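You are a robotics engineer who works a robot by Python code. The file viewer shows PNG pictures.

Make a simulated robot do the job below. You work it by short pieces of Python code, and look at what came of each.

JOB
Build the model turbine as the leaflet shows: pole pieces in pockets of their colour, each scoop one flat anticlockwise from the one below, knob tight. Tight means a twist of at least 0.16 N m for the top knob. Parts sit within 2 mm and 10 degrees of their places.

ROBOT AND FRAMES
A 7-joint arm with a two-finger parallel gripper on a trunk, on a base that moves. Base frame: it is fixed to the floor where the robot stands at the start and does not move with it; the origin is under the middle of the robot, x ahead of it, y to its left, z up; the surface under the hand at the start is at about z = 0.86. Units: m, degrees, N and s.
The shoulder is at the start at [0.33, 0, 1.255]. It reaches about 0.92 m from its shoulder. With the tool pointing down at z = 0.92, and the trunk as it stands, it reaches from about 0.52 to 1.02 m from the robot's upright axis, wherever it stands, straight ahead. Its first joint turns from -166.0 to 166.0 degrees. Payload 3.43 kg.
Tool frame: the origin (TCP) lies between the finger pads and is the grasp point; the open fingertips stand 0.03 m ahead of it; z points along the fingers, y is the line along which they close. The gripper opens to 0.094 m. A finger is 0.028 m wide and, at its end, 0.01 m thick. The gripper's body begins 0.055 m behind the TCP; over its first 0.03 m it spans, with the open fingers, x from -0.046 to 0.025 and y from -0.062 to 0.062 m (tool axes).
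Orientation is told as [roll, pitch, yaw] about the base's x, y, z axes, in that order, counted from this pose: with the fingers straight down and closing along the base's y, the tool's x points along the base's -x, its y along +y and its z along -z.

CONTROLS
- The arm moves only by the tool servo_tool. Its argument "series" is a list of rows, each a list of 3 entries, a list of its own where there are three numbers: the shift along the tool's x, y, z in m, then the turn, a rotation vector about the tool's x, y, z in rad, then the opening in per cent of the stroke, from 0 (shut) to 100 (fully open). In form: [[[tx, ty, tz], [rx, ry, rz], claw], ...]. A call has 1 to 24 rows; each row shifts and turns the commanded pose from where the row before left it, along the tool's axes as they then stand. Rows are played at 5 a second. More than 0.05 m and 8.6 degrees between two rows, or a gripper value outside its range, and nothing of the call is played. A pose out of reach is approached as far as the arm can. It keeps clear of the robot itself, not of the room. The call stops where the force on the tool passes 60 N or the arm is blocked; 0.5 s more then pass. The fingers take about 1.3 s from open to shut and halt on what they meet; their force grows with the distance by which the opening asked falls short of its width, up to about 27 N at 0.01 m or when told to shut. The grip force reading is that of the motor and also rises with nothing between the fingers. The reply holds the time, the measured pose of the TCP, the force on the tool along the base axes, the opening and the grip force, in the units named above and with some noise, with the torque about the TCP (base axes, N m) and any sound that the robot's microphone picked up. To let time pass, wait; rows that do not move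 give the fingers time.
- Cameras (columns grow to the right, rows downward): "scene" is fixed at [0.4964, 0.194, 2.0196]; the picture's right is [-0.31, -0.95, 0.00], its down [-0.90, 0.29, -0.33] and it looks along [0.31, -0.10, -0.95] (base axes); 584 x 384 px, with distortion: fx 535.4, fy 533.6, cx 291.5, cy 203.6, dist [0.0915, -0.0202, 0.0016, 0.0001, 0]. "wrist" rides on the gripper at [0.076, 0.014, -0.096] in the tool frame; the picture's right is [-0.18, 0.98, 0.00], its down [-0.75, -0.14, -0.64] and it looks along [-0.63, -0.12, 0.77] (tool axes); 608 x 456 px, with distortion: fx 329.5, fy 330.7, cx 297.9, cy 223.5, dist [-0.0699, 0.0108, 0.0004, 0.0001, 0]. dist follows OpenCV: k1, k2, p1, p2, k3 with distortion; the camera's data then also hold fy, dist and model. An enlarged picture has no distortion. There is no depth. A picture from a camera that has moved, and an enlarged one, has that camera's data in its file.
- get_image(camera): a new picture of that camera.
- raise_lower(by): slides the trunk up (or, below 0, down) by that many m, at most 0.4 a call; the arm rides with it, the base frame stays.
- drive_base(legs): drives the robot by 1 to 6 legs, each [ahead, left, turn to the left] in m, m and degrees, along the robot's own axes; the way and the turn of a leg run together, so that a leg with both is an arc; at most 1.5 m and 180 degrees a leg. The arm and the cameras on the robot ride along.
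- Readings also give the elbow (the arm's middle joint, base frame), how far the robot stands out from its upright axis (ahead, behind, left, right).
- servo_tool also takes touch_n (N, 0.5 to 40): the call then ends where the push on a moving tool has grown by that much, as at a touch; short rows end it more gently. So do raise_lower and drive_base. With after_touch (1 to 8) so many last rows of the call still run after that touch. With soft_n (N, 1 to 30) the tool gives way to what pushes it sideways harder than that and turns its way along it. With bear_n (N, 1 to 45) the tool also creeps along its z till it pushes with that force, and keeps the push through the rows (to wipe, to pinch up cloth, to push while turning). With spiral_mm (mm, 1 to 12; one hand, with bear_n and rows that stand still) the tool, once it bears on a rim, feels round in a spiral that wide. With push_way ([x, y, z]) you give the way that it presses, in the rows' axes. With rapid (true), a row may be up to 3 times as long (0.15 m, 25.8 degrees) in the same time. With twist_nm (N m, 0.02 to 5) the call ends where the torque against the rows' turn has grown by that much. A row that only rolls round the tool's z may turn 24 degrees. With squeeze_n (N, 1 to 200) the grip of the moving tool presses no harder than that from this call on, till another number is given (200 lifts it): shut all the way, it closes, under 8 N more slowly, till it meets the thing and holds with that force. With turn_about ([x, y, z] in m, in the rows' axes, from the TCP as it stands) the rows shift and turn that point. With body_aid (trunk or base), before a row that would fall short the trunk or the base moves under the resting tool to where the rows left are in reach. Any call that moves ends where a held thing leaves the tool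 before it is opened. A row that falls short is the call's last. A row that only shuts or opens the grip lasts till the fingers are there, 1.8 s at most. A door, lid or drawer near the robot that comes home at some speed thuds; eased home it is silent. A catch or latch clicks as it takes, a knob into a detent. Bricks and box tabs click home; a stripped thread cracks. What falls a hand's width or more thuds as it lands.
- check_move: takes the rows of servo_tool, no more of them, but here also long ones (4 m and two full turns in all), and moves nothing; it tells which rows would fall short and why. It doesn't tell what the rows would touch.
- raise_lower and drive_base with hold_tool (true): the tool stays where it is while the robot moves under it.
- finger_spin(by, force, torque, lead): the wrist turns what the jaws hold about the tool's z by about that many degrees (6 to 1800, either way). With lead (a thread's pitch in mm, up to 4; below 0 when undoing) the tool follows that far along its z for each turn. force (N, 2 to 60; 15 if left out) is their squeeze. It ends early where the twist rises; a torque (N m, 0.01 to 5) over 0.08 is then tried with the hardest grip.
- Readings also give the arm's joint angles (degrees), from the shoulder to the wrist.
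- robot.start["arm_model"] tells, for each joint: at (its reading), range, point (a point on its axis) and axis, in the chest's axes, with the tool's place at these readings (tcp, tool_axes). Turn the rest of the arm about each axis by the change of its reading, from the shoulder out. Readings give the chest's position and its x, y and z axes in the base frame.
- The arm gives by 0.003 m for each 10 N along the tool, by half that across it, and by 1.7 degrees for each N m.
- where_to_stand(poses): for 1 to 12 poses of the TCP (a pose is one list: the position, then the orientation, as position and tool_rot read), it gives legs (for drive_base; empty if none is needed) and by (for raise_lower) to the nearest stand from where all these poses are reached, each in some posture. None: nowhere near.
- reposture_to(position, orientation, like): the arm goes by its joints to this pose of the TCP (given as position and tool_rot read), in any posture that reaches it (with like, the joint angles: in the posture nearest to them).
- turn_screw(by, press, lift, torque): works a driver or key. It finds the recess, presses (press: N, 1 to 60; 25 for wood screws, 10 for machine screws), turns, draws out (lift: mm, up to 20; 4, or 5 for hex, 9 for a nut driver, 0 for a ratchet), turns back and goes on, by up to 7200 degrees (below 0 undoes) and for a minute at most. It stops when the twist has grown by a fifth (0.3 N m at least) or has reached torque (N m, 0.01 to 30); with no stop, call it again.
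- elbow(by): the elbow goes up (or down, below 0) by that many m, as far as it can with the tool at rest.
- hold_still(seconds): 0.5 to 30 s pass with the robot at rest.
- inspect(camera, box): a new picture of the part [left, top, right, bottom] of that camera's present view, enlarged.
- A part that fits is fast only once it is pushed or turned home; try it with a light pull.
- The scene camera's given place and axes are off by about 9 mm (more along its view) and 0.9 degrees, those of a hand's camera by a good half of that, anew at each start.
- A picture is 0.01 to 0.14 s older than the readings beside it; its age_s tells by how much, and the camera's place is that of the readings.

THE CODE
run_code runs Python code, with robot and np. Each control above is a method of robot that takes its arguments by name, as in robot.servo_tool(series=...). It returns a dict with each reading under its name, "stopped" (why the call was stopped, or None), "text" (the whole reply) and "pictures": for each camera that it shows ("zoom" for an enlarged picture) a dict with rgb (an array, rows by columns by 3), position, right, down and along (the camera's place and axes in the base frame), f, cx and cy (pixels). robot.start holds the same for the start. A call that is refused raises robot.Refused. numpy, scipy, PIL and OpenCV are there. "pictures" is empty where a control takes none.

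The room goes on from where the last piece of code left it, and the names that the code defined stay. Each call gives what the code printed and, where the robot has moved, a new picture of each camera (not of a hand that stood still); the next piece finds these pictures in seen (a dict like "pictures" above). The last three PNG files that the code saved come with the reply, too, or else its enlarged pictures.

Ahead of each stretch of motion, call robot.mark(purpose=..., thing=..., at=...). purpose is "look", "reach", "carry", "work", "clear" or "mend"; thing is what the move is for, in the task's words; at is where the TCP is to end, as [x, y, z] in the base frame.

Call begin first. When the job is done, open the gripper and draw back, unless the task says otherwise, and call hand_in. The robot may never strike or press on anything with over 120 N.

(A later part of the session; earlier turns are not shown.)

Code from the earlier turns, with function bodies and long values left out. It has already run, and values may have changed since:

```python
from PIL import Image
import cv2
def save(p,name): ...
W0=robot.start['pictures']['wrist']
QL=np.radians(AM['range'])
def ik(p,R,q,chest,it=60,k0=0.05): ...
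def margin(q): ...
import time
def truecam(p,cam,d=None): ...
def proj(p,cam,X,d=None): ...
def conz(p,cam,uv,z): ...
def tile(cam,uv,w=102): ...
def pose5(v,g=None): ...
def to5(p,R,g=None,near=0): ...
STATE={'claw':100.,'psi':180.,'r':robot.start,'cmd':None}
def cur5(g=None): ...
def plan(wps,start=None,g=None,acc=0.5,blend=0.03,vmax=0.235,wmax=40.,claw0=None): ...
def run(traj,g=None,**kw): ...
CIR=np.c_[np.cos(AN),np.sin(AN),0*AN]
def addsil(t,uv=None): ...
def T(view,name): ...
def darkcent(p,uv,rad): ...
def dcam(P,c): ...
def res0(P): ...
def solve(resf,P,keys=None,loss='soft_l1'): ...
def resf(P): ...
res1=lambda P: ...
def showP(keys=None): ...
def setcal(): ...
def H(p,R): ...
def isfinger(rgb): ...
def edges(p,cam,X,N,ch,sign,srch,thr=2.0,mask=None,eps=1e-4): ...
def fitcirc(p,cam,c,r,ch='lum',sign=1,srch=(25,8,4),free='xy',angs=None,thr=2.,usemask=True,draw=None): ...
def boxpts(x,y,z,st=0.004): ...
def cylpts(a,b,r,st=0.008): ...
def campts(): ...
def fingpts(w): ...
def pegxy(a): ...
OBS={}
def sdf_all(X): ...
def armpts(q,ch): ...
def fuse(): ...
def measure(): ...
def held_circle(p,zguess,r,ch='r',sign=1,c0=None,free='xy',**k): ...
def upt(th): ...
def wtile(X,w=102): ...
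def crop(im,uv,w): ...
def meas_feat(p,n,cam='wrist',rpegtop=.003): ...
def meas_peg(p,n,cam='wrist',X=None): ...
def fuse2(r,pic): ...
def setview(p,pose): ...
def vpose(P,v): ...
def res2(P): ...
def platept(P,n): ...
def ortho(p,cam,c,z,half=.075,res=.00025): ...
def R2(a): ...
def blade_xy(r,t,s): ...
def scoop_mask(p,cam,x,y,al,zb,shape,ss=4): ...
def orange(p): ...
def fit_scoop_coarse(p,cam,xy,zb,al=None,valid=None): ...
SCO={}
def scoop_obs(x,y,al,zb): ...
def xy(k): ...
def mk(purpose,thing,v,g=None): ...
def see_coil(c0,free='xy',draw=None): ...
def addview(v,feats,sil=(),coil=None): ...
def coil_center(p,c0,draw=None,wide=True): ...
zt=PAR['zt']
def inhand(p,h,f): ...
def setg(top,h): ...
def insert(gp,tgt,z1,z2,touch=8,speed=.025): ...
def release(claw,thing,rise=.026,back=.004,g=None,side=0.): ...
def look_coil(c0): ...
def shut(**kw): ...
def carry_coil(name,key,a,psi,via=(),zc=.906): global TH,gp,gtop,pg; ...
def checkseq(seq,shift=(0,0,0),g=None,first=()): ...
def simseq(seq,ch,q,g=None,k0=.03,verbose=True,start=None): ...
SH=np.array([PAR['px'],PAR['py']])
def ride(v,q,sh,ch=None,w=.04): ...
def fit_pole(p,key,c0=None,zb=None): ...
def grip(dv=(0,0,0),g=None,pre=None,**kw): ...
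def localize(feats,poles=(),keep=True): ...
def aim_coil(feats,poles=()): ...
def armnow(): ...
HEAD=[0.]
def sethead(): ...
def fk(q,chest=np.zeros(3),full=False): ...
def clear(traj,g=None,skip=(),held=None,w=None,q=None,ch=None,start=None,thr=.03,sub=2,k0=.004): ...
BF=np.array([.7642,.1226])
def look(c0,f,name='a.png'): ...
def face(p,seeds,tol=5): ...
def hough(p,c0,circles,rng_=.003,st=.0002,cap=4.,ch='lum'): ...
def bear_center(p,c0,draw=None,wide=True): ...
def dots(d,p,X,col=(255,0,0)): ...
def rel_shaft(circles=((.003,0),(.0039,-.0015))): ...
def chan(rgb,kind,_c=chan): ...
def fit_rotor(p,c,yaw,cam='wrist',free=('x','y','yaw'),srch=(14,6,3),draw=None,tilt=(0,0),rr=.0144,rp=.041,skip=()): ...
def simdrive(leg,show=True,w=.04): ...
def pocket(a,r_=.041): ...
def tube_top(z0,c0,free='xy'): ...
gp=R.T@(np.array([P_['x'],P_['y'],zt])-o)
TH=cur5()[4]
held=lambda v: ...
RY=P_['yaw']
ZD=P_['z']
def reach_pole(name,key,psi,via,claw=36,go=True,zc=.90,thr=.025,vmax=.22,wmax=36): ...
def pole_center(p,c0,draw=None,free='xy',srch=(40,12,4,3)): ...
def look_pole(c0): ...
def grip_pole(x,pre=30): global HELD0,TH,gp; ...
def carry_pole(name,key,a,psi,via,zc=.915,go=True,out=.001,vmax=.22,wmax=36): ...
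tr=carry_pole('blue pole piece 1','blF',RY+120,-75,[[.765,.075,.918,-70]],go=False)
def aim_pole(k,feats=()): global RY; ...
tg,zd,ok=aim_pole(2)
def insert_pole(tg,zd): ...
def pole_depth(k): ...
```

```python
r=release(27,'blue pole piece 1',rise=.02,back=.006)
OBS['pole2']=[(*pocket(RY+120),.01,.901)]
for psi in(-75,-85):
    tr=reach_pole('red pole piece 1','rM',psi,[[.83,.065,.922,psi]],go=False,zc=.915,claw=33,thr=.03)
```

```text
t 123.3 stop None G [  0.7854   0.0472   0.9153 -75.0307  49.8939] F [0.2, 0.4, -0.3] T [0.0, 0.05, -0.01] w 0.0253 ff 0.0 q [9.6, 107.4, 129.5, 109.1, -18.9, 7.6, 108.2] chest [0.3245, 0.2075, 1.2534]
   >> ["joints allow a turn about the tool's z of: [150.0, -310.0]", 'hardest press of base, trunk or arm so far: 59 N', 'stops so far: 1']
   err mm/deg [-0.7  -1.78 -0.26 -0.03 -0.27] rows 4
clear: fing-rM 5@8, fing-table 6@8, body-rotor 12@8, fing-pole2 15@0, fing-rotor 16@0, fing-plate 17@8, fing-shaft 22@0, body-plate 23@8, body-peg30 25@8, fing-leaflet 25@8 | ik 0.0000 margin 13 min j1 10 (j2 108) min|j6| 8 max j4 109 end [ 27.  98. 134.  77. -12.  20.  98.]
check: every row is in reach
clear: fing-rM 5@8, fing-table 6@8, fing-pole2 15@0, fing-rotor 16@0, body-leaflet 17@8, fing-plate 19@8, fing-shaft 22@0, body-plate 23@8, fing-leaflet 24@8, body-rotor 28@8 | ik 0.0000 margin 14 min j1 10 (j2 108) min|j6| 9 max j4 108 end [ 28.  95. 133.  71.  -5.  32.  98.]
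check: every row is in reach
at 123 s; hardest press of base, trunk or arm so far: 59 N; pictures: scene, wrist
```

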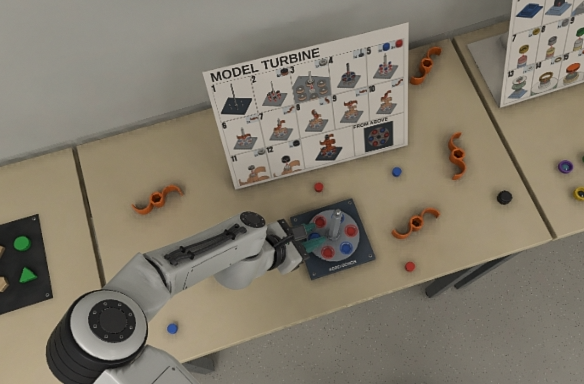

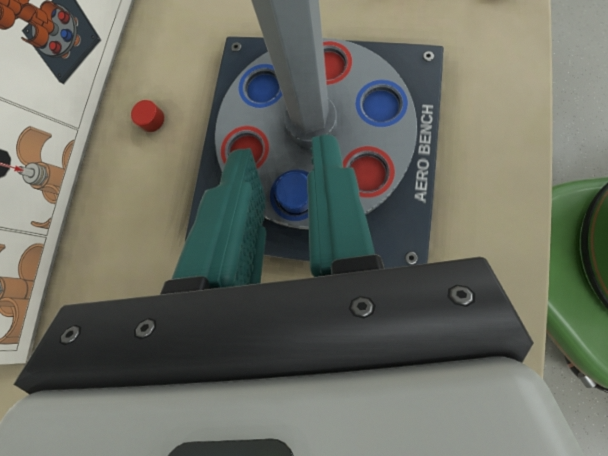

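```python
x=reach_pole('red pole piece 1','rM',-81,[[.83,.065,.922,-79]],zc=.915,claw=35,thr=.03)
```

```text
clear: fing-table 6@8, fing-rM 6@8, fing-pole2 15@0, fing-rotor 16@0, fing-plate 17@8, body-rotor 22@8, fing-shaft 22@0, body-leaflet 23@8, body-plate 23@8, fing-leaflet 24@8 | ik 0.0000 margin 13 min j1 10 (j2 108) min|j6| 8 max j4 108 end [ 27.  96. 133.  73.  -8.  27.  98.]
check: every row is in reach
t 125.5 stop None G [  0.9098  -0.0092   0.867  -80.9576  50.0786] F [0.1, -0.3, 0.0] T [-0.01, 0.01, 0.02] w 0.033 ff 0.2 q [27.4, 96.7, 133.4, 73.5, -8.8, 26.8, 98.7] chest [0.3245, 0.2075, 1.253]
   >> ["joints allow a turn about the tool's z of: [130.0, -280.0]", 'hardest press of base, trunk or arm so far: 59 N', 'stops so far: 1']
   err mm/deg [0.43 0.03 1.2  0.04 0.08] rows 9
arm now {'sL': 97} elbow [0.6878, 0.2886, 1.2717]
  pole [ 0.9094 -0.0107  0.8595  0.0098] 74 0.89 corner rel (fwd,left,up) mm [-1.3  0.6  7.5]
at 126 s; hardest press of base, trunk or arm so far: 59 N; pictures: scene, wrist, a.png
```

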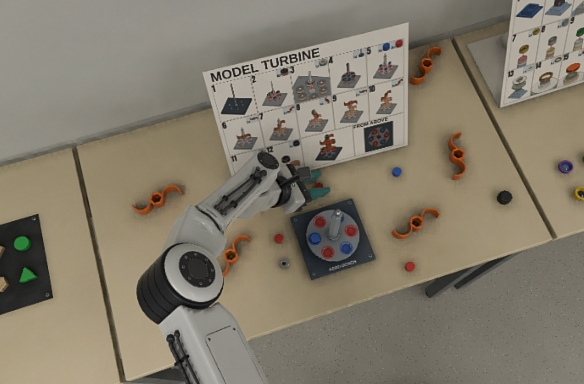

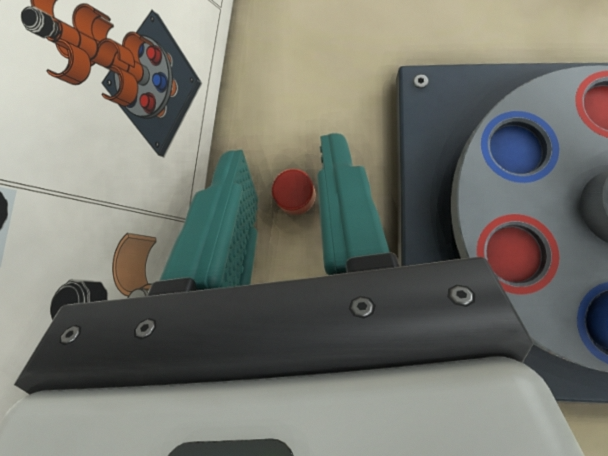

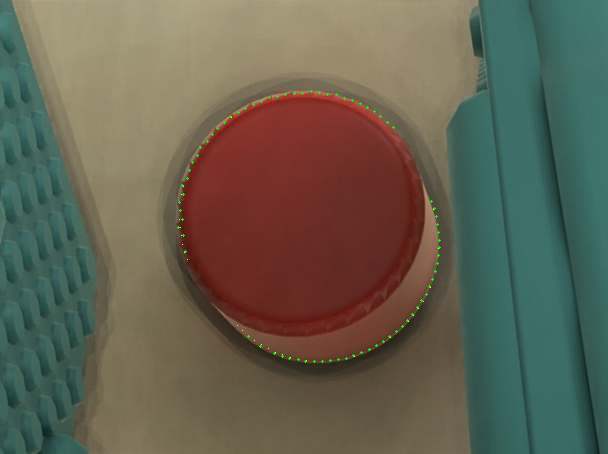

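```python
ZP=.8652
grip_pole(x)
for psi in(-120,-128):
    tr=carry_pole('red pole piece 1','rM',RY+60,psi,[[.86,.015,.92,-105]],go=False)
```

```text
t 126.6 stop None G [  0.9102  -0.0106   0.8659 -80.9748  49.8769] F [-0.9, 0.1, 0.8] T [-0.01, 0.04, -0.04] w 0.0186 ff 27.0 q [27.9, 96.5, 133.7, 72.8, -8.7, 27.4, 98.1] chest [0.3245, 0.2075, 1.253]
   >> ['mean force: [-0.36, -0.09, 0.23]', "joints allow a turn about the tool's z of: [130.0, -280.0]", 'hardest press of base, trunk or arm so far: 59 N', 'stops so far: 1']
   err mm/deg [ 0.72 -0.21  0.38 -0.02 -0.2 ] rows 3
  held [ 0.9103 -0.0109  0.8595  0.0098] {'n': 37, 'rms': 0.9319010583842513} corner rel [-0.4 -0.1  6.5]
clear: held-table 5@0, fing-rotor 7@10, held-rotor 9@10, fing-table 12@0, fing-shaft 13@10, fing-pole2 14@10, held-peg30 18@10, held-pole2 22@10, held-peg-30 23@10, body-rotor 24@0, fing-peg30 24@10, body-leaflet 25@0 | ik 0.0000 margin 13 min j1 25 (j2 102) min|j6| 27 max j4 78 end [ 26.  99. 129.  74.   7.  58. 110.]
check: every row is in reach
clear: held-table 6@0, held-rotor 9@11, fing-rotor 10@11, fing-table 12@0, fing-pole2 14@11, fing-shaft 16@11, held-peg30 18@11, held-pole2 22@11, held-peg-30 23@11, body-rotor 24@0, fing-peg30 24@11 | ik 0.0000 margin 13 min j1 25 (j2 102) min|j6| 27 max j4 78 end [ 28.  97. 128.  68.  11.  67. 112.]
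check: every row is in reach
at 127 s; hardest press of base, trunk or arm so far: 59 N; pictures: scene, wrist, a.png
```

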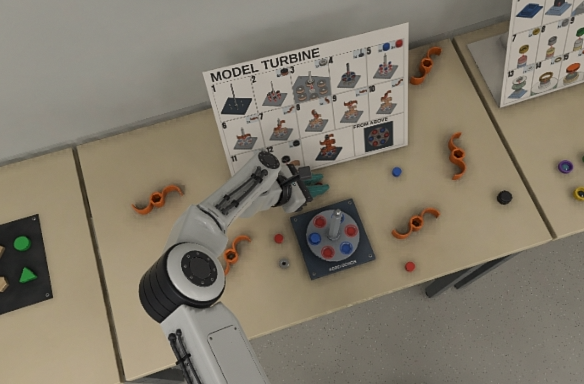

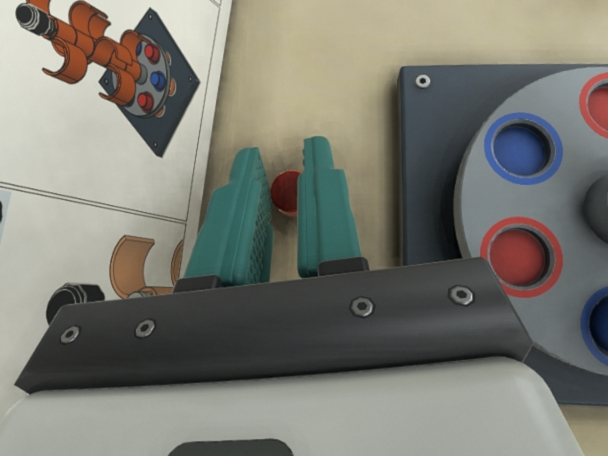

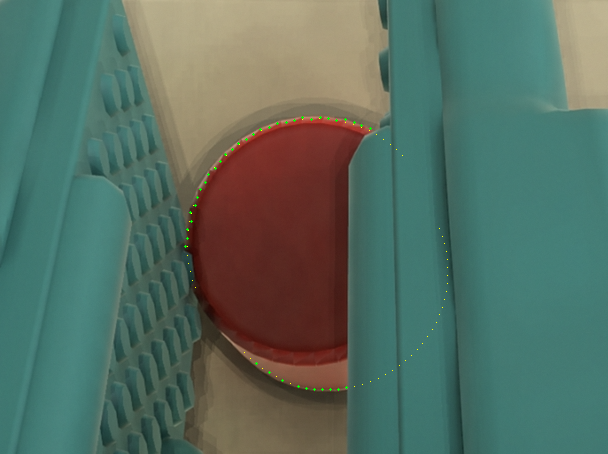

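```python
tr=carry_pole('red pole piece 1','rM',RY+60,-126,[[.86,.015,.92,-105]])
tg,zd,ok=aim_pole(1)
if ok and np.linalg.norm(tg-cur5(gp)[:2])<.005:
    r=insert_pole(tg,zd);pole_depth(1)
```

```text
clear: held-table 5@0, held-rotor 9@11, fing-rotor 9@11, fing-table 12@0, fing-pole2 14@11, fing-shaft 15@11, held-peg30 18@11, held-pole2 22@11, held-peg-30 23@11, body-rotor 24@0, fing-peg30 24@11 | ik 0.0000 margin 13 min j1 25 (j2 103) min|j6| 27 max j4 78 end [ 28.  97. 128.  70.  10.  65. 112.]
check: every row is in reach
t 129.5 stop None G [   0.8228    0.0199    0.9098 -125.9959   49.6889] F [0.4, -0.3, -0.2] T [-0.01, -0.01, -0.02] w 0.0186 ff 27.5 q [26.6, 97.1, 126.4, 70.4, 11.9, 64.6, 110.2] chest [0.3237, 0.2079, 1.2517]
   >> ["joints allow a turn about the tool's z of: [90.0, -290.0]", 'hardest press of base, trunk or arm so far: 59 N', 'stops so far: 1']
   err mm/deg [ 0.03 -0.56  1.35  0.   -0.19] rows 12
arm now {'leaflet': 84} elbow [0.6884, 0.2919, 1.2765]
  rotor {'x': np.float64(0.7842), 'y': np.float64(0.001), 'z': np.float64(0.8938), 'yaw': np.float64(-34.8438)} {'n': 165, 'rms': 0.1, 'sd': {'x': np.float64(4e-05), 'y': np.float64(4e-05), 'z': np.float64(0.0001), 'yaw': np.float64(0.00068)}}
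  pole [   0.8227    0.0196    0.9034 -125.9959   49.6889] refit [0.8226 0.0194 0.9034 0.0098] 35 target [0.8213 0.0185] off mm [-1.3422 -1.0924]
t 131.4 stop stopped in row 5: the force on the tool changed by as much as was asked; the commanded pose now lies on the row's line, as far along as the tool got G [   0.8218    0.0199    0.8956 -126.0435   50.1093] F [-0.7, -0.3, 1.7] T [-0.03, 0.09, -0.03] w 0.0186 ff 27.2 q [26.8, 95.1, 126.1, 69.0, 12.9, 64.8, 110.6] chest [0.3237, 0.2079, 1.2518]
   >> ["joints allow a turn about the tool's z of: [90.0, -290.0]", 'hardest press of base, trunk or arm so far: 59 N', 'stops so far: 1', "stopped in row 5: the force on the tool changed by as much as was asked; the commanded pose now lies on the row's line, as far along as the tool got"]
   err mm/deg [ 0.28  1.03  1.56 -0.05  0.42] rows 5
  now [   0.8216    0.0195    0.8892 -126.0435   50.1093] depth mm 4.6356183851375965
  depth mm 4.1 off mm [0.4 0.7] yaw -34.7 170
at 131 s; hardest press of base, trunk or arm so far: 59 N; pictures: scene, wrist, c.png, a.png
```

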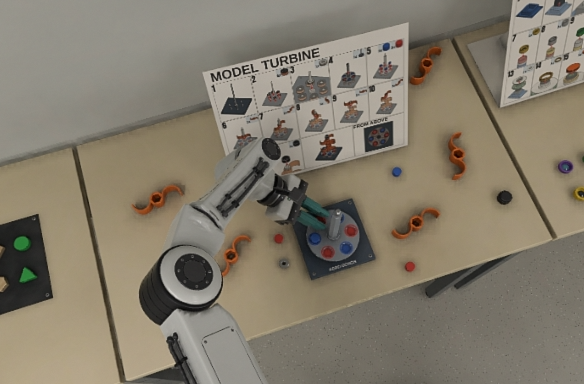

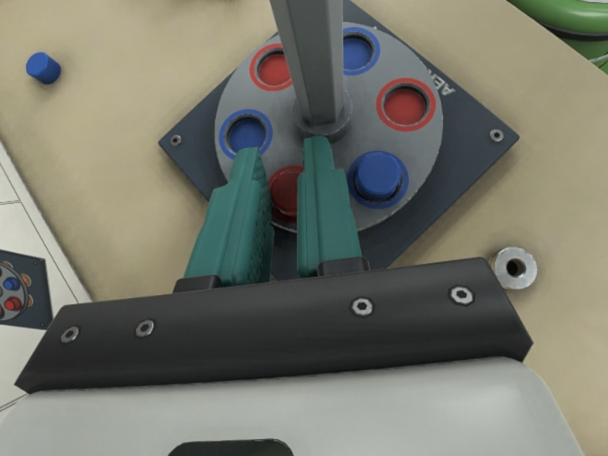

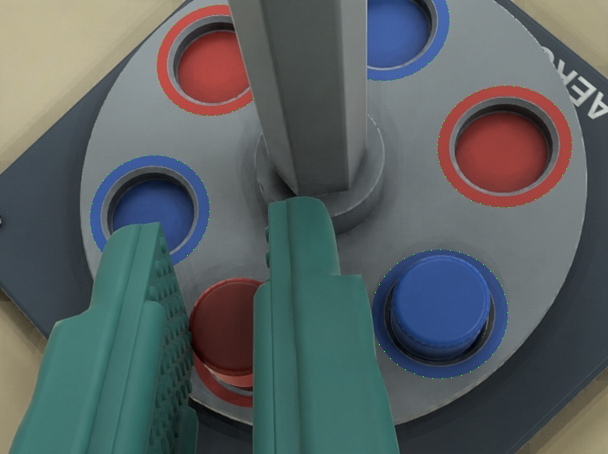

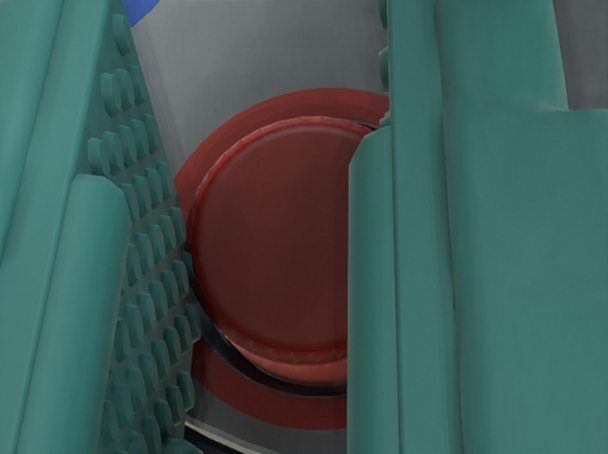

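```python
r=release(27,'red pole piece 1',rise=.02,back=.008)
OBS['pole1']=[(*pocket(RY+60),.01,.9015)]
x=reach_pole('red pole piece 2','rL',-62,[[.835,.07,.922,-105]],zc=.905,claw=35,thr=.03)
```

```text
t 132.4 stop None G [   0.8259    0.0269    0.9159 -126.0052   49.5943] F [-1.1, -0.8, 0.1] T [0.01, -0.01, -0.01] w 0.0255 ff 0.0 q [25.7, 97.4, 125.5, 70.3, 12.8, 65.8, 109.5] chest [0.3237, 0.2079, 1.2518]
   >> ["joints allow a turn about the tool's z of: [90.0, -290.0]", 'hardest press of base, trunk or arm so far: 59 N', 'stops so far: 1']
   err mm/deg [-0.59  0.56  0.33  0.04 -0.51] rows 4
clear: fing-table 6@13, fing-rL 6@13, body-sL 10@13, fing-pole1 16@0, fing-plate 17@13, fing-bF 17@13, fing-sL 17@13, fing-rotor 17@0, fing-pole2 18@0, fing-shaft 23@0 | ik 0.0000 margin 18 min j1 1 (j2 102) min|j6| 1 max j4 109 end [  1.  99. 129. 107.  -7.   1.  99.]
check: every row is in reach
t 135.6 stop None G [  0.8195   0.1144   0.8641 -62.1441  50.0134] F [-0.7, 0.1, 0.5] T [0.0, -0.02, -0.03] w 0.0327 ff 0.0 q [1.6, 99.3, 129.3, 106.2, -8.9, 1.2, 101.1] chest [0.3236, 0.208, 1.2522]
   >> ["joints allow a turn about the tool's z of: [140.0, -320.0]", 'hardest press of base, trunk or arm so far: 59 N', 'stops so far: 1']
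   err mm/deg [-1.21 -1.67 -1.1  -0.14  0.01] rows 14
arm now {'sL': 89} elbow [0.6131, 0.4365, 1.2889]
  pole [0.8206 0.1144 0.8595 0.0098] 64 0.91 corner rel (fwd,left,up) mm [-0.5 -1.   4.6]
at 136 s; hardest press of base, trunk or arm so far: 59 N; pictures: scene, wrist, a.png
```

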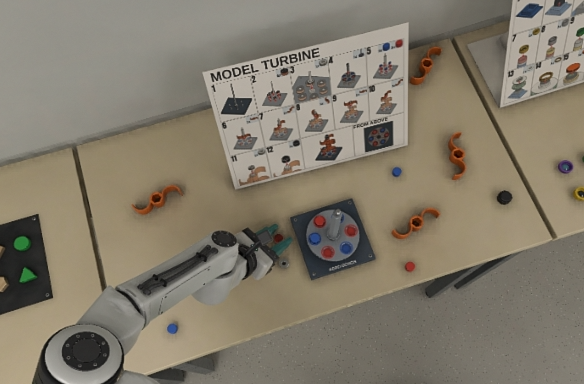

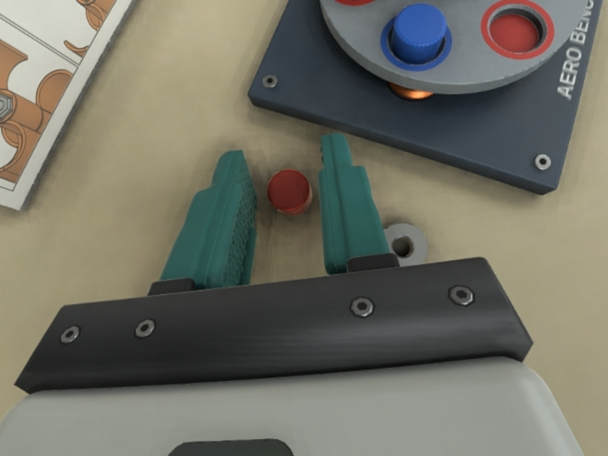

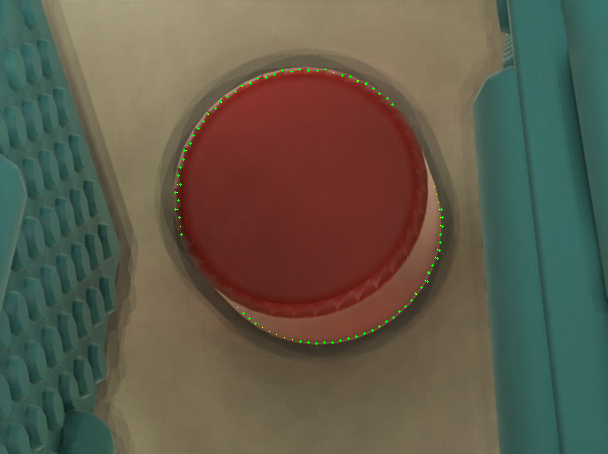

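```python
def insert_pole(tg,zd):
    c=cur5(gp)
    tr=plan([dict(v=[*tg,min(zd+.005,c[2]-.001),c[3],c[4]],speed=.022,blend=.002),dict(v=[*tg,zd-.0052,c[3],c[4]],speed=.02)],g=gp)
    r=run(tr,g=gp,touch_n=8);c=cur5(gp);print('  now',c)
    p=tile('wrist',(290,190));save(p,'a.png');return r
grip_pole(x)
tr=carry_pole('red pole piece 2','rL',RY+180,-42,[[.765,.06,.92,-48]])
tg,zd,ok=aim_pole(3)
if ok and np.linalg.norm(tg-cur5(gp)[:2])<.005:
    r=insert_pole(tg,zd);pole_depth(3)
```

```text
t 136.4 stop None G [  0.8193   0.1156   0.8653 -62.1628  49.9709] F [0.4, -0.5, -0.6] T [0.02, 0.02, 0.0] w 0.0187 ff 26.6 q [1.6, 99.4, 129.3, 106.3, -8.9, 1.2, 101.0] chest [0.3237, 0.208, 1.2522]
   >> ['mean force: [-0.19, 0.0, -0.13]', "joints allow a turn about the tool's z of: [140.0, -320.0]", 'hardest press of base, trunk or arm so far: 59 N', 'stops so far: 1']
  held [0.8197 0.115  0.8595 0.0098] {'n': 36, 'rms': 0.8645011892580162} corner rel [-0.8 -0.1  5.8]
clear: held-table 5@0, held-rotor 9@7, fing-table 11@0, fing-rotor 14@7, body-sL 15@0, fing-pole2 17@7, held-peg150 18@7, held-pole2 19@4, fing-shaft 21@7, fing-plate 22@0, held-peg90 23@7, fing-bF 23@0, fing-peg150 24@7, fing-sL 25@0 | ik 0.0000 margin 17 min j1 0 (j2 105) min|j6| 1 max j4 130 end [  5.  94. 117. 129. -19. -45.  96.]
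check: every row is in reach
t 138.4 stop None G [  0.7506   0.0272   0.9071 -41.9964  50.1836] F [-0.3, -0.3, -1.1] T [0.02, -0.02, 0.01] w 0.0183 ff 26.9 q [4.3, 92.8, 117.2, 128.8, -18.7, -44.8, 97.2] chest [0.3238, 0.2074, 1.253]
   >> ["joints allow a turn about the tool's z of: [130.0, -360.0]", 'hardest press of base, trunk or arm so far: 59 N', 'stops so far: 1']
   err mm/deg [ 1.11  0.52 -0.72  0.    0.21] rows 8
arm now {} elbow [0.6292, 0.4171, 1.2549]
  rotor {'x': np.float64(0.785), 'y': np.float64(0.0016), 'z': np.float64(0.8925), 'yaw': np.float64(-34.6692)} {'n': 144, 'rms': 0.19, 'sd': {'x': np.float64(6e-05), 'y': np.float64(4e-05), 'z': np.float64(0.00011), 'yaw': np.float64(0.00077)}}
  pole [  0.7513   0.0268   0.9013 -41.9964  50.1836] refit [0.7513 0.0266 0.9013 0.0098] 33 target [0.7513 0.025 ] off mm [ 0.0079 -1.7863]
t 139.6 stop None G [  0.7504   0.0255   0.8954 -42.0529  50.2134] F [-0.1, -1.6, 1.0] T [-0.01, 0.0, -0.03] w 0.0183 ff 26.7 q [4.6, 90.9, 118.2, 127.9, -16.9, -45.1, 97.3] chest [0.3237, 0.2075, 1.253]
   >> ["joints allow a turn about the tool's z of: [130.0, -360.0]", 'hardest press of base, trunk or arm so far: 59 N', 'stops so far: 1']
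   err mm/deg [-0.27  0.04  2.23 -0.06  0.03] rows 4
  now [  0.751    0.025    0.8895 -42.0529  50.2134]
  depth mm 4.1 off mm [-0.8  0.1] yaw -34.7 148
at 140 s; hardest press of base, trunk or arm so far: 59 N; pictures: scene, wrist, c.png, a.png
```

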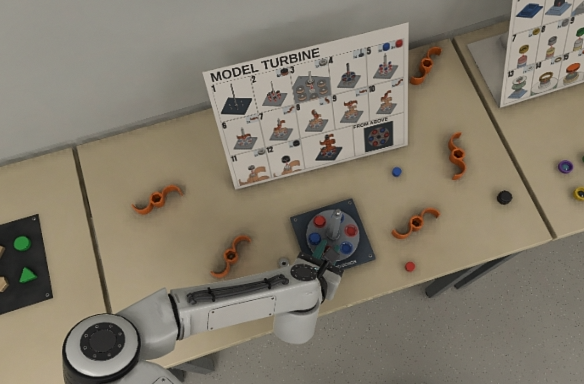

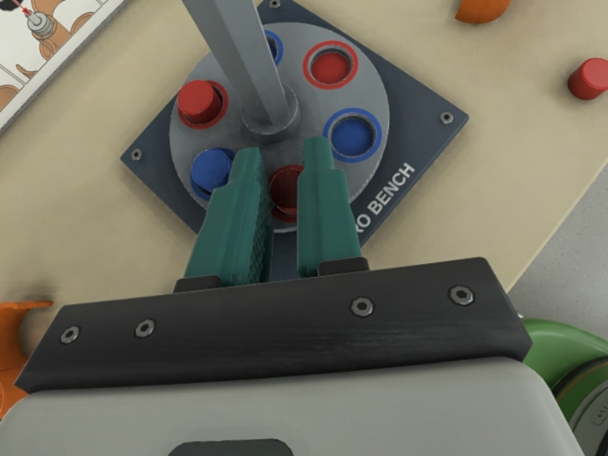

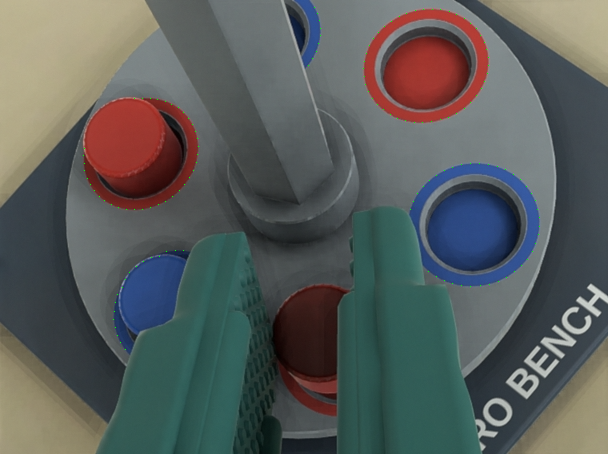

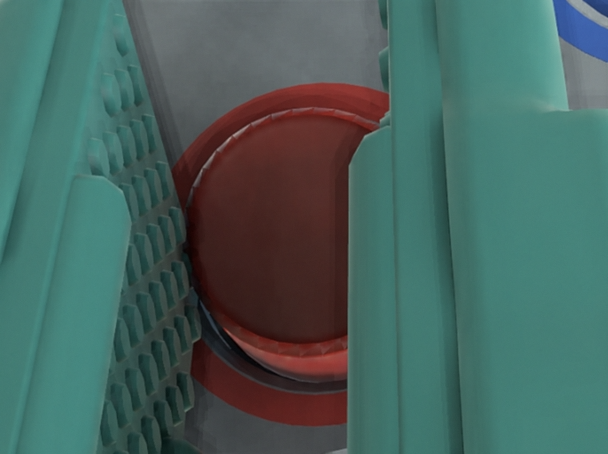

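```python
r=release(27,'red pole piece 2',rise=.02,back=.008)
OBS['pole3']=[(*pocket(RY+180),.01,.9015)]
for psi in(40,52):
    tr=reach_pole('blue pole piece 2','blL',psi,[[.745,.10,.92,-25],[.745,.25,.915,psi*.5]],go=False,zc=.895,claw=35,thr=.03)
```

```text
t 141.1 stop None G [  0.7447   0.0307   0.9134 -41.9485  49.8573] F [-0.7, -0.2, -0.4] T [0.0, 0.02, 0.0] w 0.0255 ff 0.0 q [3.5, 93.7, 117.0, 130.3, -19.3, -45.1, 96.9] chest [0.3237, 0.2075, 1.253]
   >> ["joints allow a turn about the tool's z of: [130.0, -360.0]", 'hardest press of base, trunk or arm so far: 59 N', 'stops so far: 1']
   err mm/deg [ 0.23 -0.19 -1.98  0.1  -0.36] rows 4
clear: fing-table 6@15, fing-blL 6@15, fing-pole3 13@0, fing-rotor 20@0, fing-pole2 23@0, fing-peg150 30@0 | ik 0.0000 margin 8 min j1 -31 (j2 83) min|j6| 46 max j4 139 end [-31.  81. 120. 133. -14. -90.  70.]
check: every row is in reach
clear: fing-table 6@17, fing-blL 6@17, fing-pole3 13@0, fing-rotor 20@0, fing-pole2 23@0, fing-peg150 30@0 | ik 0.0000 margin 8 min j1 -28 (j2 78) min|j6| 46 max j4 139 end [ -27.   76.  116.  129.  -18. -101.   65.]
check: every row is in reach
at 141 s; hardest press of base, trunk or arm so far: 59 N; pictures: scene, wrist
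```

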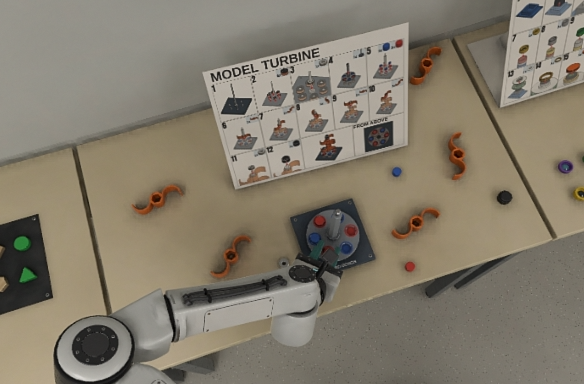

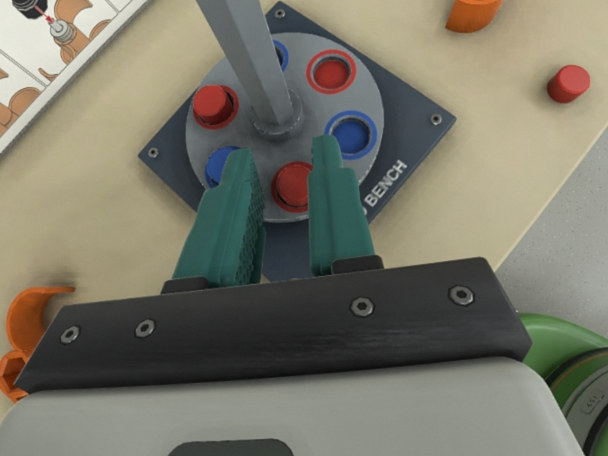

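```python
x=reach_pole('blue pole piece 2','blL',43,[[.745,.10,.92,-25],[.745,.25,.915,20]],zc=.895,claw=35,thr=.03)
```

```text
clear: fing-table 6@15, fing-blL 6@15, fing-pole3 13@0, fing-rotor 20@0, fing-pole2 23@0, fing-peg150 30@0 | ik 0.0000 margin 8 min j1 -30 (j2 82) min|j6| 46 max j4 139 end [-30.  80. 119. 132. -15. -93.  69.]
check: every row is in reach
t 144.7 stop None G [ 0.7048  0.3873  0.8642 42.9646 49.8965] F [0.1, 0.5, 0.1] T [-0.01, -0.04, -0.02] w 0.0325 ff 0.0 q [-29.6, 80.1, 119.5, 131.4, -15.1, -92.9, 68.0] chest [0.3237, 0.2075, 1.253]
   >> ["joints allow a turn about the tool's z of: [140.0, -330.0]", 'hardest press of base, trunk or arm so far: 59 N', 'stops so far: 1']
   err mm/deg [ 1.13 -0.06 -0.97 -0.04 -0.1 ] rows 16
arm now {} elbow [0.4544, 0.548, 1.1718]
  pole [0.704  0.3871 0.8595 0.0098] 65 0.67 corner rel (fwd,left,up) mm [ 0.7 -0.4  4.7]
at 145 s; hardest press of base, trunk or arm so far: 59 N; pictures: scene, wrist, a.png
```

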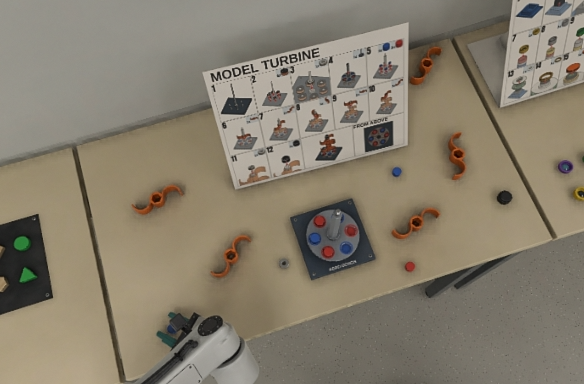

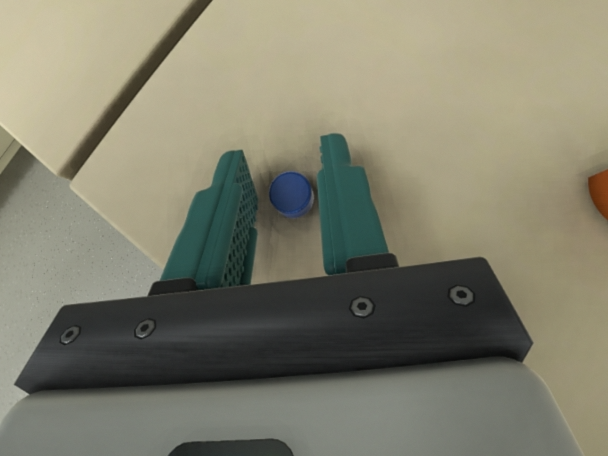

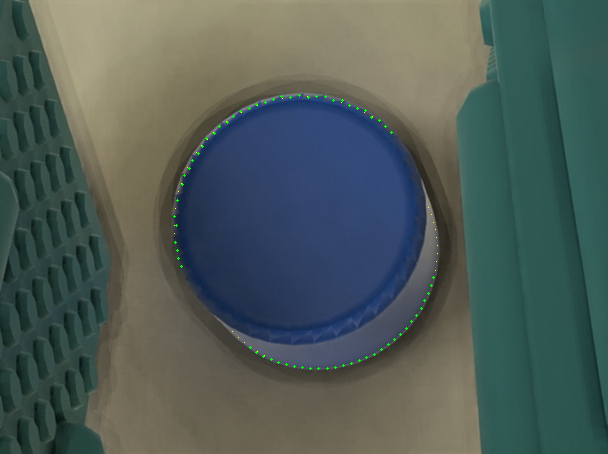

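```python
grip_pole(x)
print('floor things',conz(STATE['w1'],'wrist',(55,165),0),conz(STATE['w1'],'wrist',(0,175),0),conz(W0,'wrist',(30,78),0),conz(W0,'wrist',(0,85),0))
OBS['rotor']=[(*SH,.058,.8935),(*SH,.014,.905),(*SH,.0102,1.037)]
def evalseq(seq,ch,head,q,v0,k0=.004,verbose=False):
    h0=HEAD[0];HEAD[0]=np.radians(head);res=dict(err=0,mm=99,head=99,arm=1);wh={}
    v0=np.array(v0,float)
    for name,v in seq:
        v=np.array(v,float);n=int(max(np.linalg.norm(v[:3]-v0[:3])/.035,abs(v[3]-v0[3])/7,abs(v[4]-v0[4])/7,0))+1
        for t in np.linspace(0,1,n+1)[1:]:
            q,e=ik(*pose5(v0+(v-v0)*t),q,ch,it=10,k0=k0);qd=np.degrees(q)
            for k,val,worse in(('err',e,e>res['err']),('mm',margin(q),margin(q)<res['mm'])):
                if worse: res[k]=val;wh[k]=name+':j%d'%(np.minimum(q-QL[:,0],QL[:,1]-q).argmin()+1)
            hm=max(qd[0]+43,(82-qd[1])*1.5)
            if hm<res['head']: res['head']=hm;wh['head']=name
        X=armpts(q,ch);rr=np.hypot(X[:,0]-SH[0],X[:,1]-SH[1]);d=np.hypot(np.maximum(rr-.056,0),np.maximum(X[:,2]-1.06,0)).min()
        xf=.9504+(X[:,1]+.25)*.037+(X[:,2]-zt)*.563;Q=np.c_[(xf-X[:,0])*.87,X[:,1]-.177,-.258-X[:,1],X[:,2]-1.125];d2=(np.linalg.norm(np.maximum(Q,0),axis=1)+np.minimum(Q.max(1),0)).min()
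        if min(d,d2)<res['arm']: res['arm']=min(d,d2);wh['arm']=name+('T' if d<d2 else 'L')
        if verbose: print(name,qd.round(0),round(e,4),'arm',round(d*1000),round(d2*1000))
        v0=v
    HEAD[0]=h0;return res,wh,q
def place(name,psi,zs): return [(name+'top',[*SH,1.09,psi,50]),(name+'seat',[*SH,zs,psi,50]),(name+'out',[*(SH-.07*R2(psi)[:,0]),zs+.02,psi,50])]
def pick(name,p,psi,z=.872): return [(name+'up',[*p[:2],.93,psi,50]),(name,[*p[:2],z,psi,50]),(name+'up',[*p[:2],.95,psi,50])]
seqR=[('p4',[*pocket(205),.895,25,50]),('p4up',[*pocket(205,.06),.92,25,50])]+pick('rR',xy('rR'),70,.865)+[('p5',[*pocket(265),.895,70,50]),('p5up',[*pocket(265,.06),.92,70,50])]+pick('blM',xy('blM'),85,.865)+[('p0',[*pocket(325),.895,110,50]),('p0up',[*pocket(325,.06),.93,110,50])]+pick('sR',SCO['sR'],91)+place('sR',25,.917)+[('via',[.85,-.25,.97,0,50])]+pick('sF',SCO['sF'],-10)+[('via',[.88,-.25,1.05,-15,50])]+place('sF',-41,.943)+[('via',[.70,-.1,.99,-10,50])]+pick('sM',SCO['sM'],10)+place('sM',7,.969)
qn=np.radians(STATE['r']['joint angles']);t0=time.time()
for cx,cy,cz,hd in[(.36,-.16,1.253,45),(.36,-.16,1.253,60),(.39,-.12,1.253,55),(.34,-.2,1.2,60),(.36,-.24,1.253,65)]:
    ch=np.array([cx,cy,cz]);h0=HEAD[0];HEAD[0]=np.radians(hd);p_,R_=fk(qn,ch);HEAD[0]=h0
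    v0=to5(p_,R_,near=50);v0[2]=max(v0[2],.93)
    res,wh,q=evalseq(seqR,ch,hd,qn,v0);print(cx,cy,cz,hd,{k:round(v,3) for k,v in res.items()},wh,round(time.time()-t0))
```

```text
t 145.7 stop None G [ 0.7052  0.3859  0.8649 42.9666 49.9376] F [-0.3, -0.5, 0.6] T [-0.03, -0.03, 0.0] w 0.0187 ff 27.2 q [-29.5, 80.1, 119.5, 131.5, -15.1, -93.1, 68.0] chest [0.3237, 0.2075, 1.253]
   >> ['mean force: [0.08, -0.04, 0.38]', "joints allow a turn about the tool's z of: [140.0, -330.0]", 'hardest press of base, trunk or arm so far: 59 N', 'stops so far: 1']
  held [0.7051 0.3858 0.8595 0.0098] {'n': 38, 'rms': 0.8480910054605453} corner rel [ 0.2 -0.   5.4]
floor things [-0.3602 -0.6228  0.    ] [-0.6194 -0.7378  0.    ] [ 0.7067 -1.3406  0.    ] [ 0.7023 -1.4898  0.    ]
0.36 -0.16 1.253 45 {'err': np.float64(0.072), 'mm': np.float64(0.0), 'head': np.float64(-4.973), 'arm': np.float64(0.007)} {'err': 'sFtop:j2', 'mm': 'rRup:j6', 'head': 'sMtop', 'arm': 'sMupT'} 1
0.36 -0.16 1.253 60 {'err': np.float64(0.072), 'mm': np.float64(0.0), 'head': np.float64(0.271), 'arm': np.float64(0.007)} {'err': 'sFtop:j2', 'mm': 'rRup:j6', 'head': 'sMout', 'arm': 'sMupT'} 2
0.39 -0.12 1.253 55 {'err': np.float64(0.133), 'mm': np.float64(0.0), 'head': np.float64(4.511), 'arm': np.float64(0.0)} {'err': 'via:j4', 'mm': 'p4up:j4', 'head': 'via', 'arm': 'sMupT'} 3
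0.34 -0.2 1.2 60 {'err': np.float64(0.307), 'mm': np.float64(0.0), 'head': np.float64(13.237), 'arm': np.float64(0.015)} {'err': 'sFout:j7', 'mm': 'rRup:j6', 'head': 'p4', 'arm': 'sFL'} 5
0.36 -0.24 1.253 65 {'err': np.float64(0.072), 'mm': np.float64(0.0), 'head': np.float64(0.339), 'arm': np.float64(0.02)} {'err': 'sFtop:j2', 'mm': 'rRup:j6', 'head': 'sMout', 'arm': 'sFL'} 6
at 146 s; hardest press of base, trunk or arm so far: 59 N; pictures: scene, wrist, a.png
```

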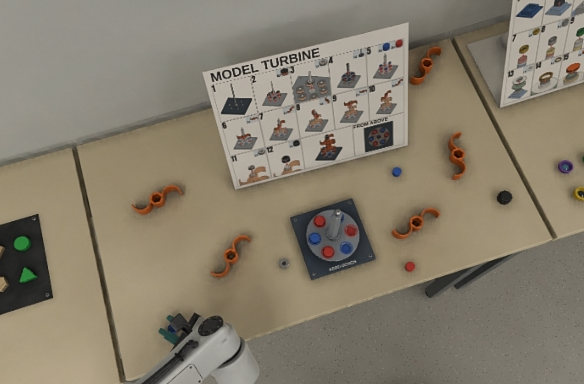

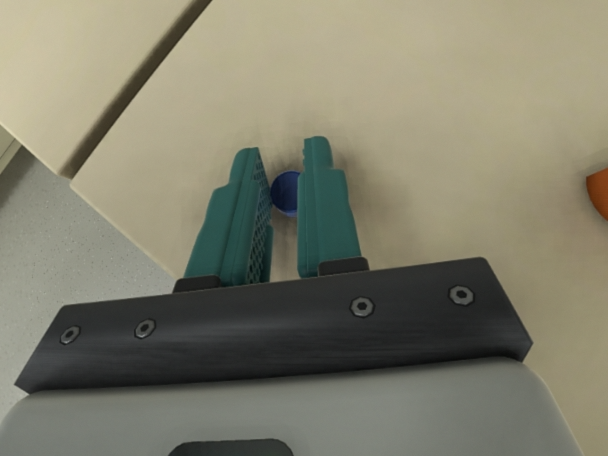

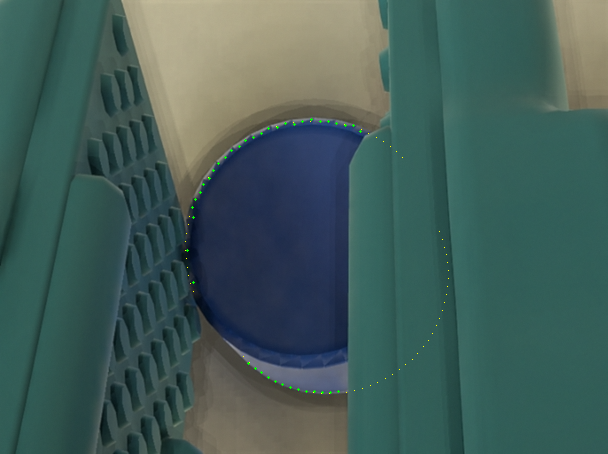

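```python
def trial(cx,cy,cz,hd,seq,q=None,k0=.004,verbose=True):
    q=qn if q is None else q
    ch=np.array([cx,cy,cz]);h0=HEAD[0];HEAD[0]=np.radians(hd);p_,R_=fk(q,ch);HEAD[0]=h0
    v0=to5(p_,R_,near=50);v0[2]=max(v0[2],.93);print('start',v0)
    res,wh,q=evalseq(seq,ch,hd,q,v0,k0=k0,verbose=verbose);print(cx,cy,cz,hd,{k:round(v,3) for k,v in res.items()},wh);return q
trial(.34,-.18,1.253,55,seqR);
```

```text
start [ 0.6811  0.0668  0.93   53.7473 49.9504]
p4 [-23.  86. 117. 134. -16. -76.  80.] 0.0 arm 73 350
p4up [-24.  89. 115. 139. -18. -79.  79.] 0.0 arm 104 377
rRup [  23.   91.  118.  125.  -62. -115.   14.] 0.0021 arm 105 306
rR [  25.   85.  125.  119.  -56. -112.   13.] 0.0 arm 65 274
rRup [  23.   94.  117.  127.  -65. -115.   14.] 0.0002 arm 125 316
p5 [ 14.  96. 124. 108. -53. -96.  35.] 0.0 arm 63 203
p5up [ 15.  98. 121. 110. -56. -99.  34.] 0.0 arm 89 216
blMup [  40.   90.  113.   69.  -66. -107.   41.] 0.0 arm 122 115
blM [  43.   84.  115.   62.  -63. -102.   41.] 0.0 arm 86 89
blMup [  40.   92.  112.   70.  -67. -108.   42.] 0.0 arm 134 123
p0 [  20.   88.  116.   73.  -70. -108.   31.] 0.0 arm 40 82
p0up [  21.   90.  114.   72.  -72. -110.   33.] 0.0 arm 74 88
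sRup [  32.   90.  113.   95.  -74. -115.   17.] 0.0003 arm 104 191
sR [  34.   84.  117.   90.  -70. -111.   17.] 0.0 arm 68 165
sRup [  32.   93.  113.   96.  -76. -115.   17.] 0.0004 arm 122 200
sRtop [-22. 124. 102. 132. -51. -57.  76.] 0.0011 arm 169 442
sRseat [-14.  99. 120. 129. -22. -68.  69.] 0.0 arm 56 323
sRout [-16.  99. 120. 142. -21. -79.  66.] 0.0 arm 124 385
via [ 13.  98. 108. 124. -33. -72.  80.] 0.0 arm 150 310
sFup [ 45.  85. 108.  43. -66. -31. 135.] 0.0 arm 106 41
sF [ 49.  79. 108.  34. -66. -26. 138.] 0.0 arm 91 13
sFup [ 45.  87. 108.  45. -66. -33. 135.] 0.0 arm 115 50
via [  6. 109. 103. 120. -47. -48.  99.] 0.0 arm 166 337
sFtop [-28. 124. 117. 115. -14.  24.  90.] 0.0462 arm 140 401
sFseat [-23. 110. 126. 112.  -3.  13.  96.] 0.0 arm 71 332
sFout [-33. 113. 125. 114.  -2.  20.  98.] 0.0 arm 137 389
via [-30. 106. 111. 147. -24. -47.  93.] 0.0228 arm 164 447
sMup [ 27.  79.  99. 109. -26. -90.  85.] 0.0 arm 41 274
sM [ 28.  74. 103. 105. -21. -86.  83.] 0.0 arm 31 247
sMup [ 27.  80.  97. 110. -28. -91.  86.] 0.0 arm 51 284
sMtop [-37. 103.  90. 130. -56. -51. 117.] 0.0 arm 169 456
sMseat [-35.  88. 103. 129. -35. -52. 113.] 0.0 arm 88 379
sMout [-44.  91. 102. 141. -35. -54. 112.] 0.0 arm 155 450
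0.34 -0.18 1.253 55 {'err': np.float64(0.076), 'mm': np.float64(0.0), 'head': np.float64(-1.435), 'arm': np.float64(0.013)} {'err': 'sFtop:j2', 'mm': 'rRup:j6', 'head': 'sMout', 'arm': 'sFL'}
at 146 s; hardest press of base, trunk or arm so far: 59 N; pictures: none, as the robot has not moved
```

```python
seqR=[('p4',[*pocket(205),.895,25,50]),('p4up',[*pocket(205,.06),.92,25,50])]+pick('rR',xy('rR'),45,.865)+[('p5',[*pocket(265),.895,65,50]),('p5up',[*pocket(265,.06),.92,65,50])]+pick('blM',xy('blM'),80,.865)+[('p0',[*pocket(325),.895,108,50]),('p0up',[*pocket(325,.06),.93,108,50]),('via',[.9,-.25,.95,30,50])]+pick('sF',SCO['sF'],-8)+[('back',[.9,-.3,1.08,-25,50])]
for st in[(.34,-.18,1.253,45),(.35,-.22,1.253,45),(.34,-.27,1.253,45),(.37,-.22,1.253,45)]:
    qR=trial(*st,seqR,verbose=st[1]==-.22 and st[0]==.35)
seqL=place('sF',-41,.917)+[('via',[.72,-.1,.96,-35,50])]+pick('sR',SCO['sR'],-42)+place('sR',12,.943)+[('via',[.74,-.15,.98,-10,50])]+pick('sM',SCO['sM'],-35)+place('sM',22,.969)+[('via',[.76,.15,1.0,0,50])]+pick('s3',SCO['s3'],-38)+place('s3',-40,.995)+pick('sL',SCO['sL'],-30)+place('sL',0,1.02)+pick('bF',BF,-20,.862)+place('bF',-10,1.04)
for st in[(.35,.12,1.253,45),(.33,.14,1.253,55),(.35,.16,1.253,55)]:
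    qL=trial(*st,seqL,q=qR,verbose=st[0]==.35 and st[1]==.12)
```

```text
start [ 0.7188  0.0038  0.93   43.7473 49.9519]
0.34 -0.18 1.253 45 {'err': np.float64(0.059), 'mm': np.float64(0.0), 'head': np.float64(10.854), 'arm': np.float64(0.02)} {'err': 'rRup:j6', 'mm': 'rRup:j6', 'head': 'p4up', 'arm': 'sFL'}
start [ 0.7288 -0.0362  0.93   43.7473 49.9519]
p4 [-37.  92. 120. 133. -15. -68.  78.] 0.0 arm 73 349
p4up [-38.  94. 118. 138. -17. -71.  77.] 0.0 arm 104 376
rRup [ -14.   77.  112.  146.  -25. -115.   56.] 0.0452 arm 112 386
rR [ -11.   76.  124.  139.  -19. -115.   49.] 0.0024 arm 93 348
rRup [  -6.   90.  115.  146.  -37. -115.   41.] 0.0088 arm 130 385
p5 [ -11.   88.  115.  115.  -38. -101.   49.] 0.0 arm 55 227
p5up [  -9.   89.  112.  117.  -42. -104.   48.] 0.0 arm 76 239
blMup [  19.   83.  101.   80.  -49. -114.   48.] 0.0 arm 73 130
blM [  21.   77.  104.   75.  -45. -109.   47.] 0.0 arm 48 102
blMup [  19.   85.  100.   82.  -51. -115.   48.] 0.0005 arm 87 139
p0 [   0.   81.  105.   78.  -54. -114.   38.] 0.0 arm 25 96
p0up [   3.   85.  105.   77.  -58. -115.   39.] 0.002 arm 60 100
via [ 13.  95. 110. 108. -41. -88.  65.] 0.0 arm 141 236
sFup [ 30.  87. 109.  51. -61. -33. 128.] 0.0 arm 115 46
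sF [ 32.  81. 110.  44. -58. -28. 128.] 0.0 arm 95 24
sFup [ 29.  89. 109.  53. -62. -34. 128.] 0.0 arm 125 56
back [ -7. 112. 102. 115. -60. -35. 117.] 0.0 arm 199 330
0.35 -0.22 1.253 45 {'err': np.float64(0.045), 'mm': np.float64(0.0), 'head': np.float64(4.806), 'arm': np.float64(0.024)} {'err': 'rRup:j6', 'mm': 'rRup:j6', 'head': 'p4up', 'arm': 'sFL'}
start [ 0.7188 -0.0862  0.93   43.7473 49.9519]
0.34 -0.27 1.253 45 {'err': np.float64(0.007), 'mm': np.float64(0.0), 'head': np.float64(0.715), 'arm': np.float64(0.017)} {'err': 'blMup:j6', 'mm': 'rRup:j4', 'head': 'p4up', 'arm': 'sFL'}
start [ 0.7488 -0.0362  0.93   43.7473 49.9519]
0.37 -0.22 1.253 45 {'err': np.float64(0.05), 'mm': np.float64(0.0), 'head': np.float64(2.867), 'arm': np.float64(0.029)} {'err': 'rRup:j4', 'mm': 'rRup:j4', 'head': 'p4up', 'arm': 'p0T'}
start [  0.88   0.04   1.08 -25.    50.  ]
sFtop [-13. 119.  99. 132. -56. -27. 114.] 0.0 arm 169 422
sFseat [ -9.  90. 114. 128. -27. -37. 114.] 0.0 arm 56 304
sFout [-20.  94. 115. 139. -26. -36. 115.] 0.0 arm 124 361
via [  6.  78. 102. 140. -27. -73. 107.] 0.0 arm 103 367
sRup [ 18.  76. 101. 124. -27. -64. 112.] 0.0 arm 46 321
sR [ 17.  71. 107. 120. -19. -60. 111.] 0.0 arm 13 300
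sRup [ 18.  78.  99. 125. -30. -65. 112.] 0.0 arm 62 327
sRtop [  12.   85.   78.  134.  -43. -115.   85.] 0.0006 arm 168 365
sRseat [  10.   75.  100.  131.  -23. -106.   80.] 0.0 arm 68 340
sRout [  18.   77.  101.  140.  -28. -115.   68.] 0.0216 arm 98 331
via [  30.   82.   96.  129.  -30. -101.   81.] 0.0 arm 93 307
sMup [ 45.  80.  96.  82. -36. -54. 113.] 0.0 arm 51 226
sM [ 47.  75.  99.  78. -30. -50. 111.] 0.0 arm 13 199
sMup [ 45.  82.  96.  83. -38. -55. 114.] 0.0 arm 64 237
sMtop [  17.   94.   85.  128.  -51. -115.   69.] 0.002 arm 169 384
sMseat [  18.   85.  101.  126.  -37. -110.   63.] 0.0 arm 86 342
sMout [  29.   92.  104.  132.  -48. -115.   46.] 0.0063 arm 122 337
via [-13. 113. 113. 146. -28. -66.  68.] 0.0 arm 160 419
s3up [ -9.  99. 127.  67.   4.  30.  81.] 0.0 arm 332 271
s3 [ -8.  91. 127.  61.   6.  31.  84.] 0.0 arm 326 254
s3up [-10. 101. 127.  69.   4.  31.  79.] 0.0 arm 336 279
s3top [-10. 124. 102. 134. -48. -25. 101.] 0.0109 arm 165 424
s3seat [ -7. 107. 110. 133. -33. -35. 102.] 0.0 arm 104 360
s3out [-19. 111. 107. 144. -32. -33. 102.] 0.0 arm 170 421
sLup [-28. 106. 123. 119. -22. -10. 106.] 0.0 arm 224 334
sL [-27.  97. 126. 115. -17. -11. 108.] 0.0 arm 213 308
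sLup [-28. 109. 122. 120. -24.  -9. 105.] 0.0 arm 230 345
sLtop [  6. 107.  90. 136. -52. -86.  77.] 0.0 arm 169 458
sLseat [  9. 100. 101. 136. -41. -88.  73.] 0.0 arm 120 407
sLout [  13.  101.   97.  147.  -45. -100.   64.] 0.0007 arm 186 424
bFup [-16. 103. 122. 140. -11. -49.  82.] 0.0 arm 126 373
bF [-16.  93. 129. 134.  -2. -50.  84.] 0.0 arm 103 338
bFup [-17. 106. 120. 141. -14. -48.  81.] 0.0 arm 139 384
bFtop [  3. 120.  97. 138. -51. -66.  75.] 0.0 arm 169 457
bFseat [  7. 113. 104. 138. -42. -70.  72.] 0.0 arm 133 424
bFout [  5. 115.  98. 147. -46. -79.  65.] 0.0297 arm 186 482
0.35 0.12 1.253 45 {'err': np.float64(0.037), 'mm': np.float64(0.0), 'head': np.float64(15.243), 'arm': np.float64(0.013)} {'err': 's3top:j2', 'mm': 'sRtop:j6', 'head': 'sLup', 'arm': 'sMT'}
start [  0.8658   0.1533   1.08   -15.      50.0007]
0.33 0.14 1.253 55 {'err': np.float64(0.026), 'mm': np.float64(0.0), 'head': np.float64(29.276), 'arm': np.float64(0.011)} {'err': 's3top:j2', 'mm': 'sRout:j6', 'head': 'sLup', 'arm': 'sMT'}
start [  0.8858   0.1733   1.08   -15.      50.0007]
0.35 0.16 1.253 55 {'err': np.float64(0.031), 'mm': np.float64(0.0), 'head': np.float64(28.804), 'arm': np.float64(0.008)} {'err': 's3top:j2', 'mm': 'sRtop:j6', 'head': 'sLup', 'arm': 'sRT'}
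at 146 s; hardest press of base, trunk or arm so far: 59 N; pictures: none, as the robot has not moved
```

```python
p=STATE['w1'];im=cv2.resize(p['rgb'][:300,:340],None,fx=3.4,fy=3.4,interpolation=cv2.INTER_CUBIC)
for x_ in np.arange(-.8,.61,.2):
    for y_ in np.arange(-1.4,.41,.2):
        o,Rc_=truecam(p,'wrist');Y=(np.array([x_,y_,0])-o)@Rc_
        if Y[2]>0 and np.hypot(Y[0],Y[1])/Y[2]<1.3:
            q_=proj(p,'wrist',[x_,y_,0])[0]*3.4;cv2.circle(im,(int(q_[0]),int(q_[1])),3,(255,0,0),-1);cv2.putText(im,'%.1f,%.1f'%(x_,y_),(int(q_[0])+3,int(q_[1])),0,.4,(255,255,0),1)
Image.fromarray(im).save('a.png')
```

```text
at 146 s; hardest press of base, trunk or arm so far: 59 N; pictures: a.png
```

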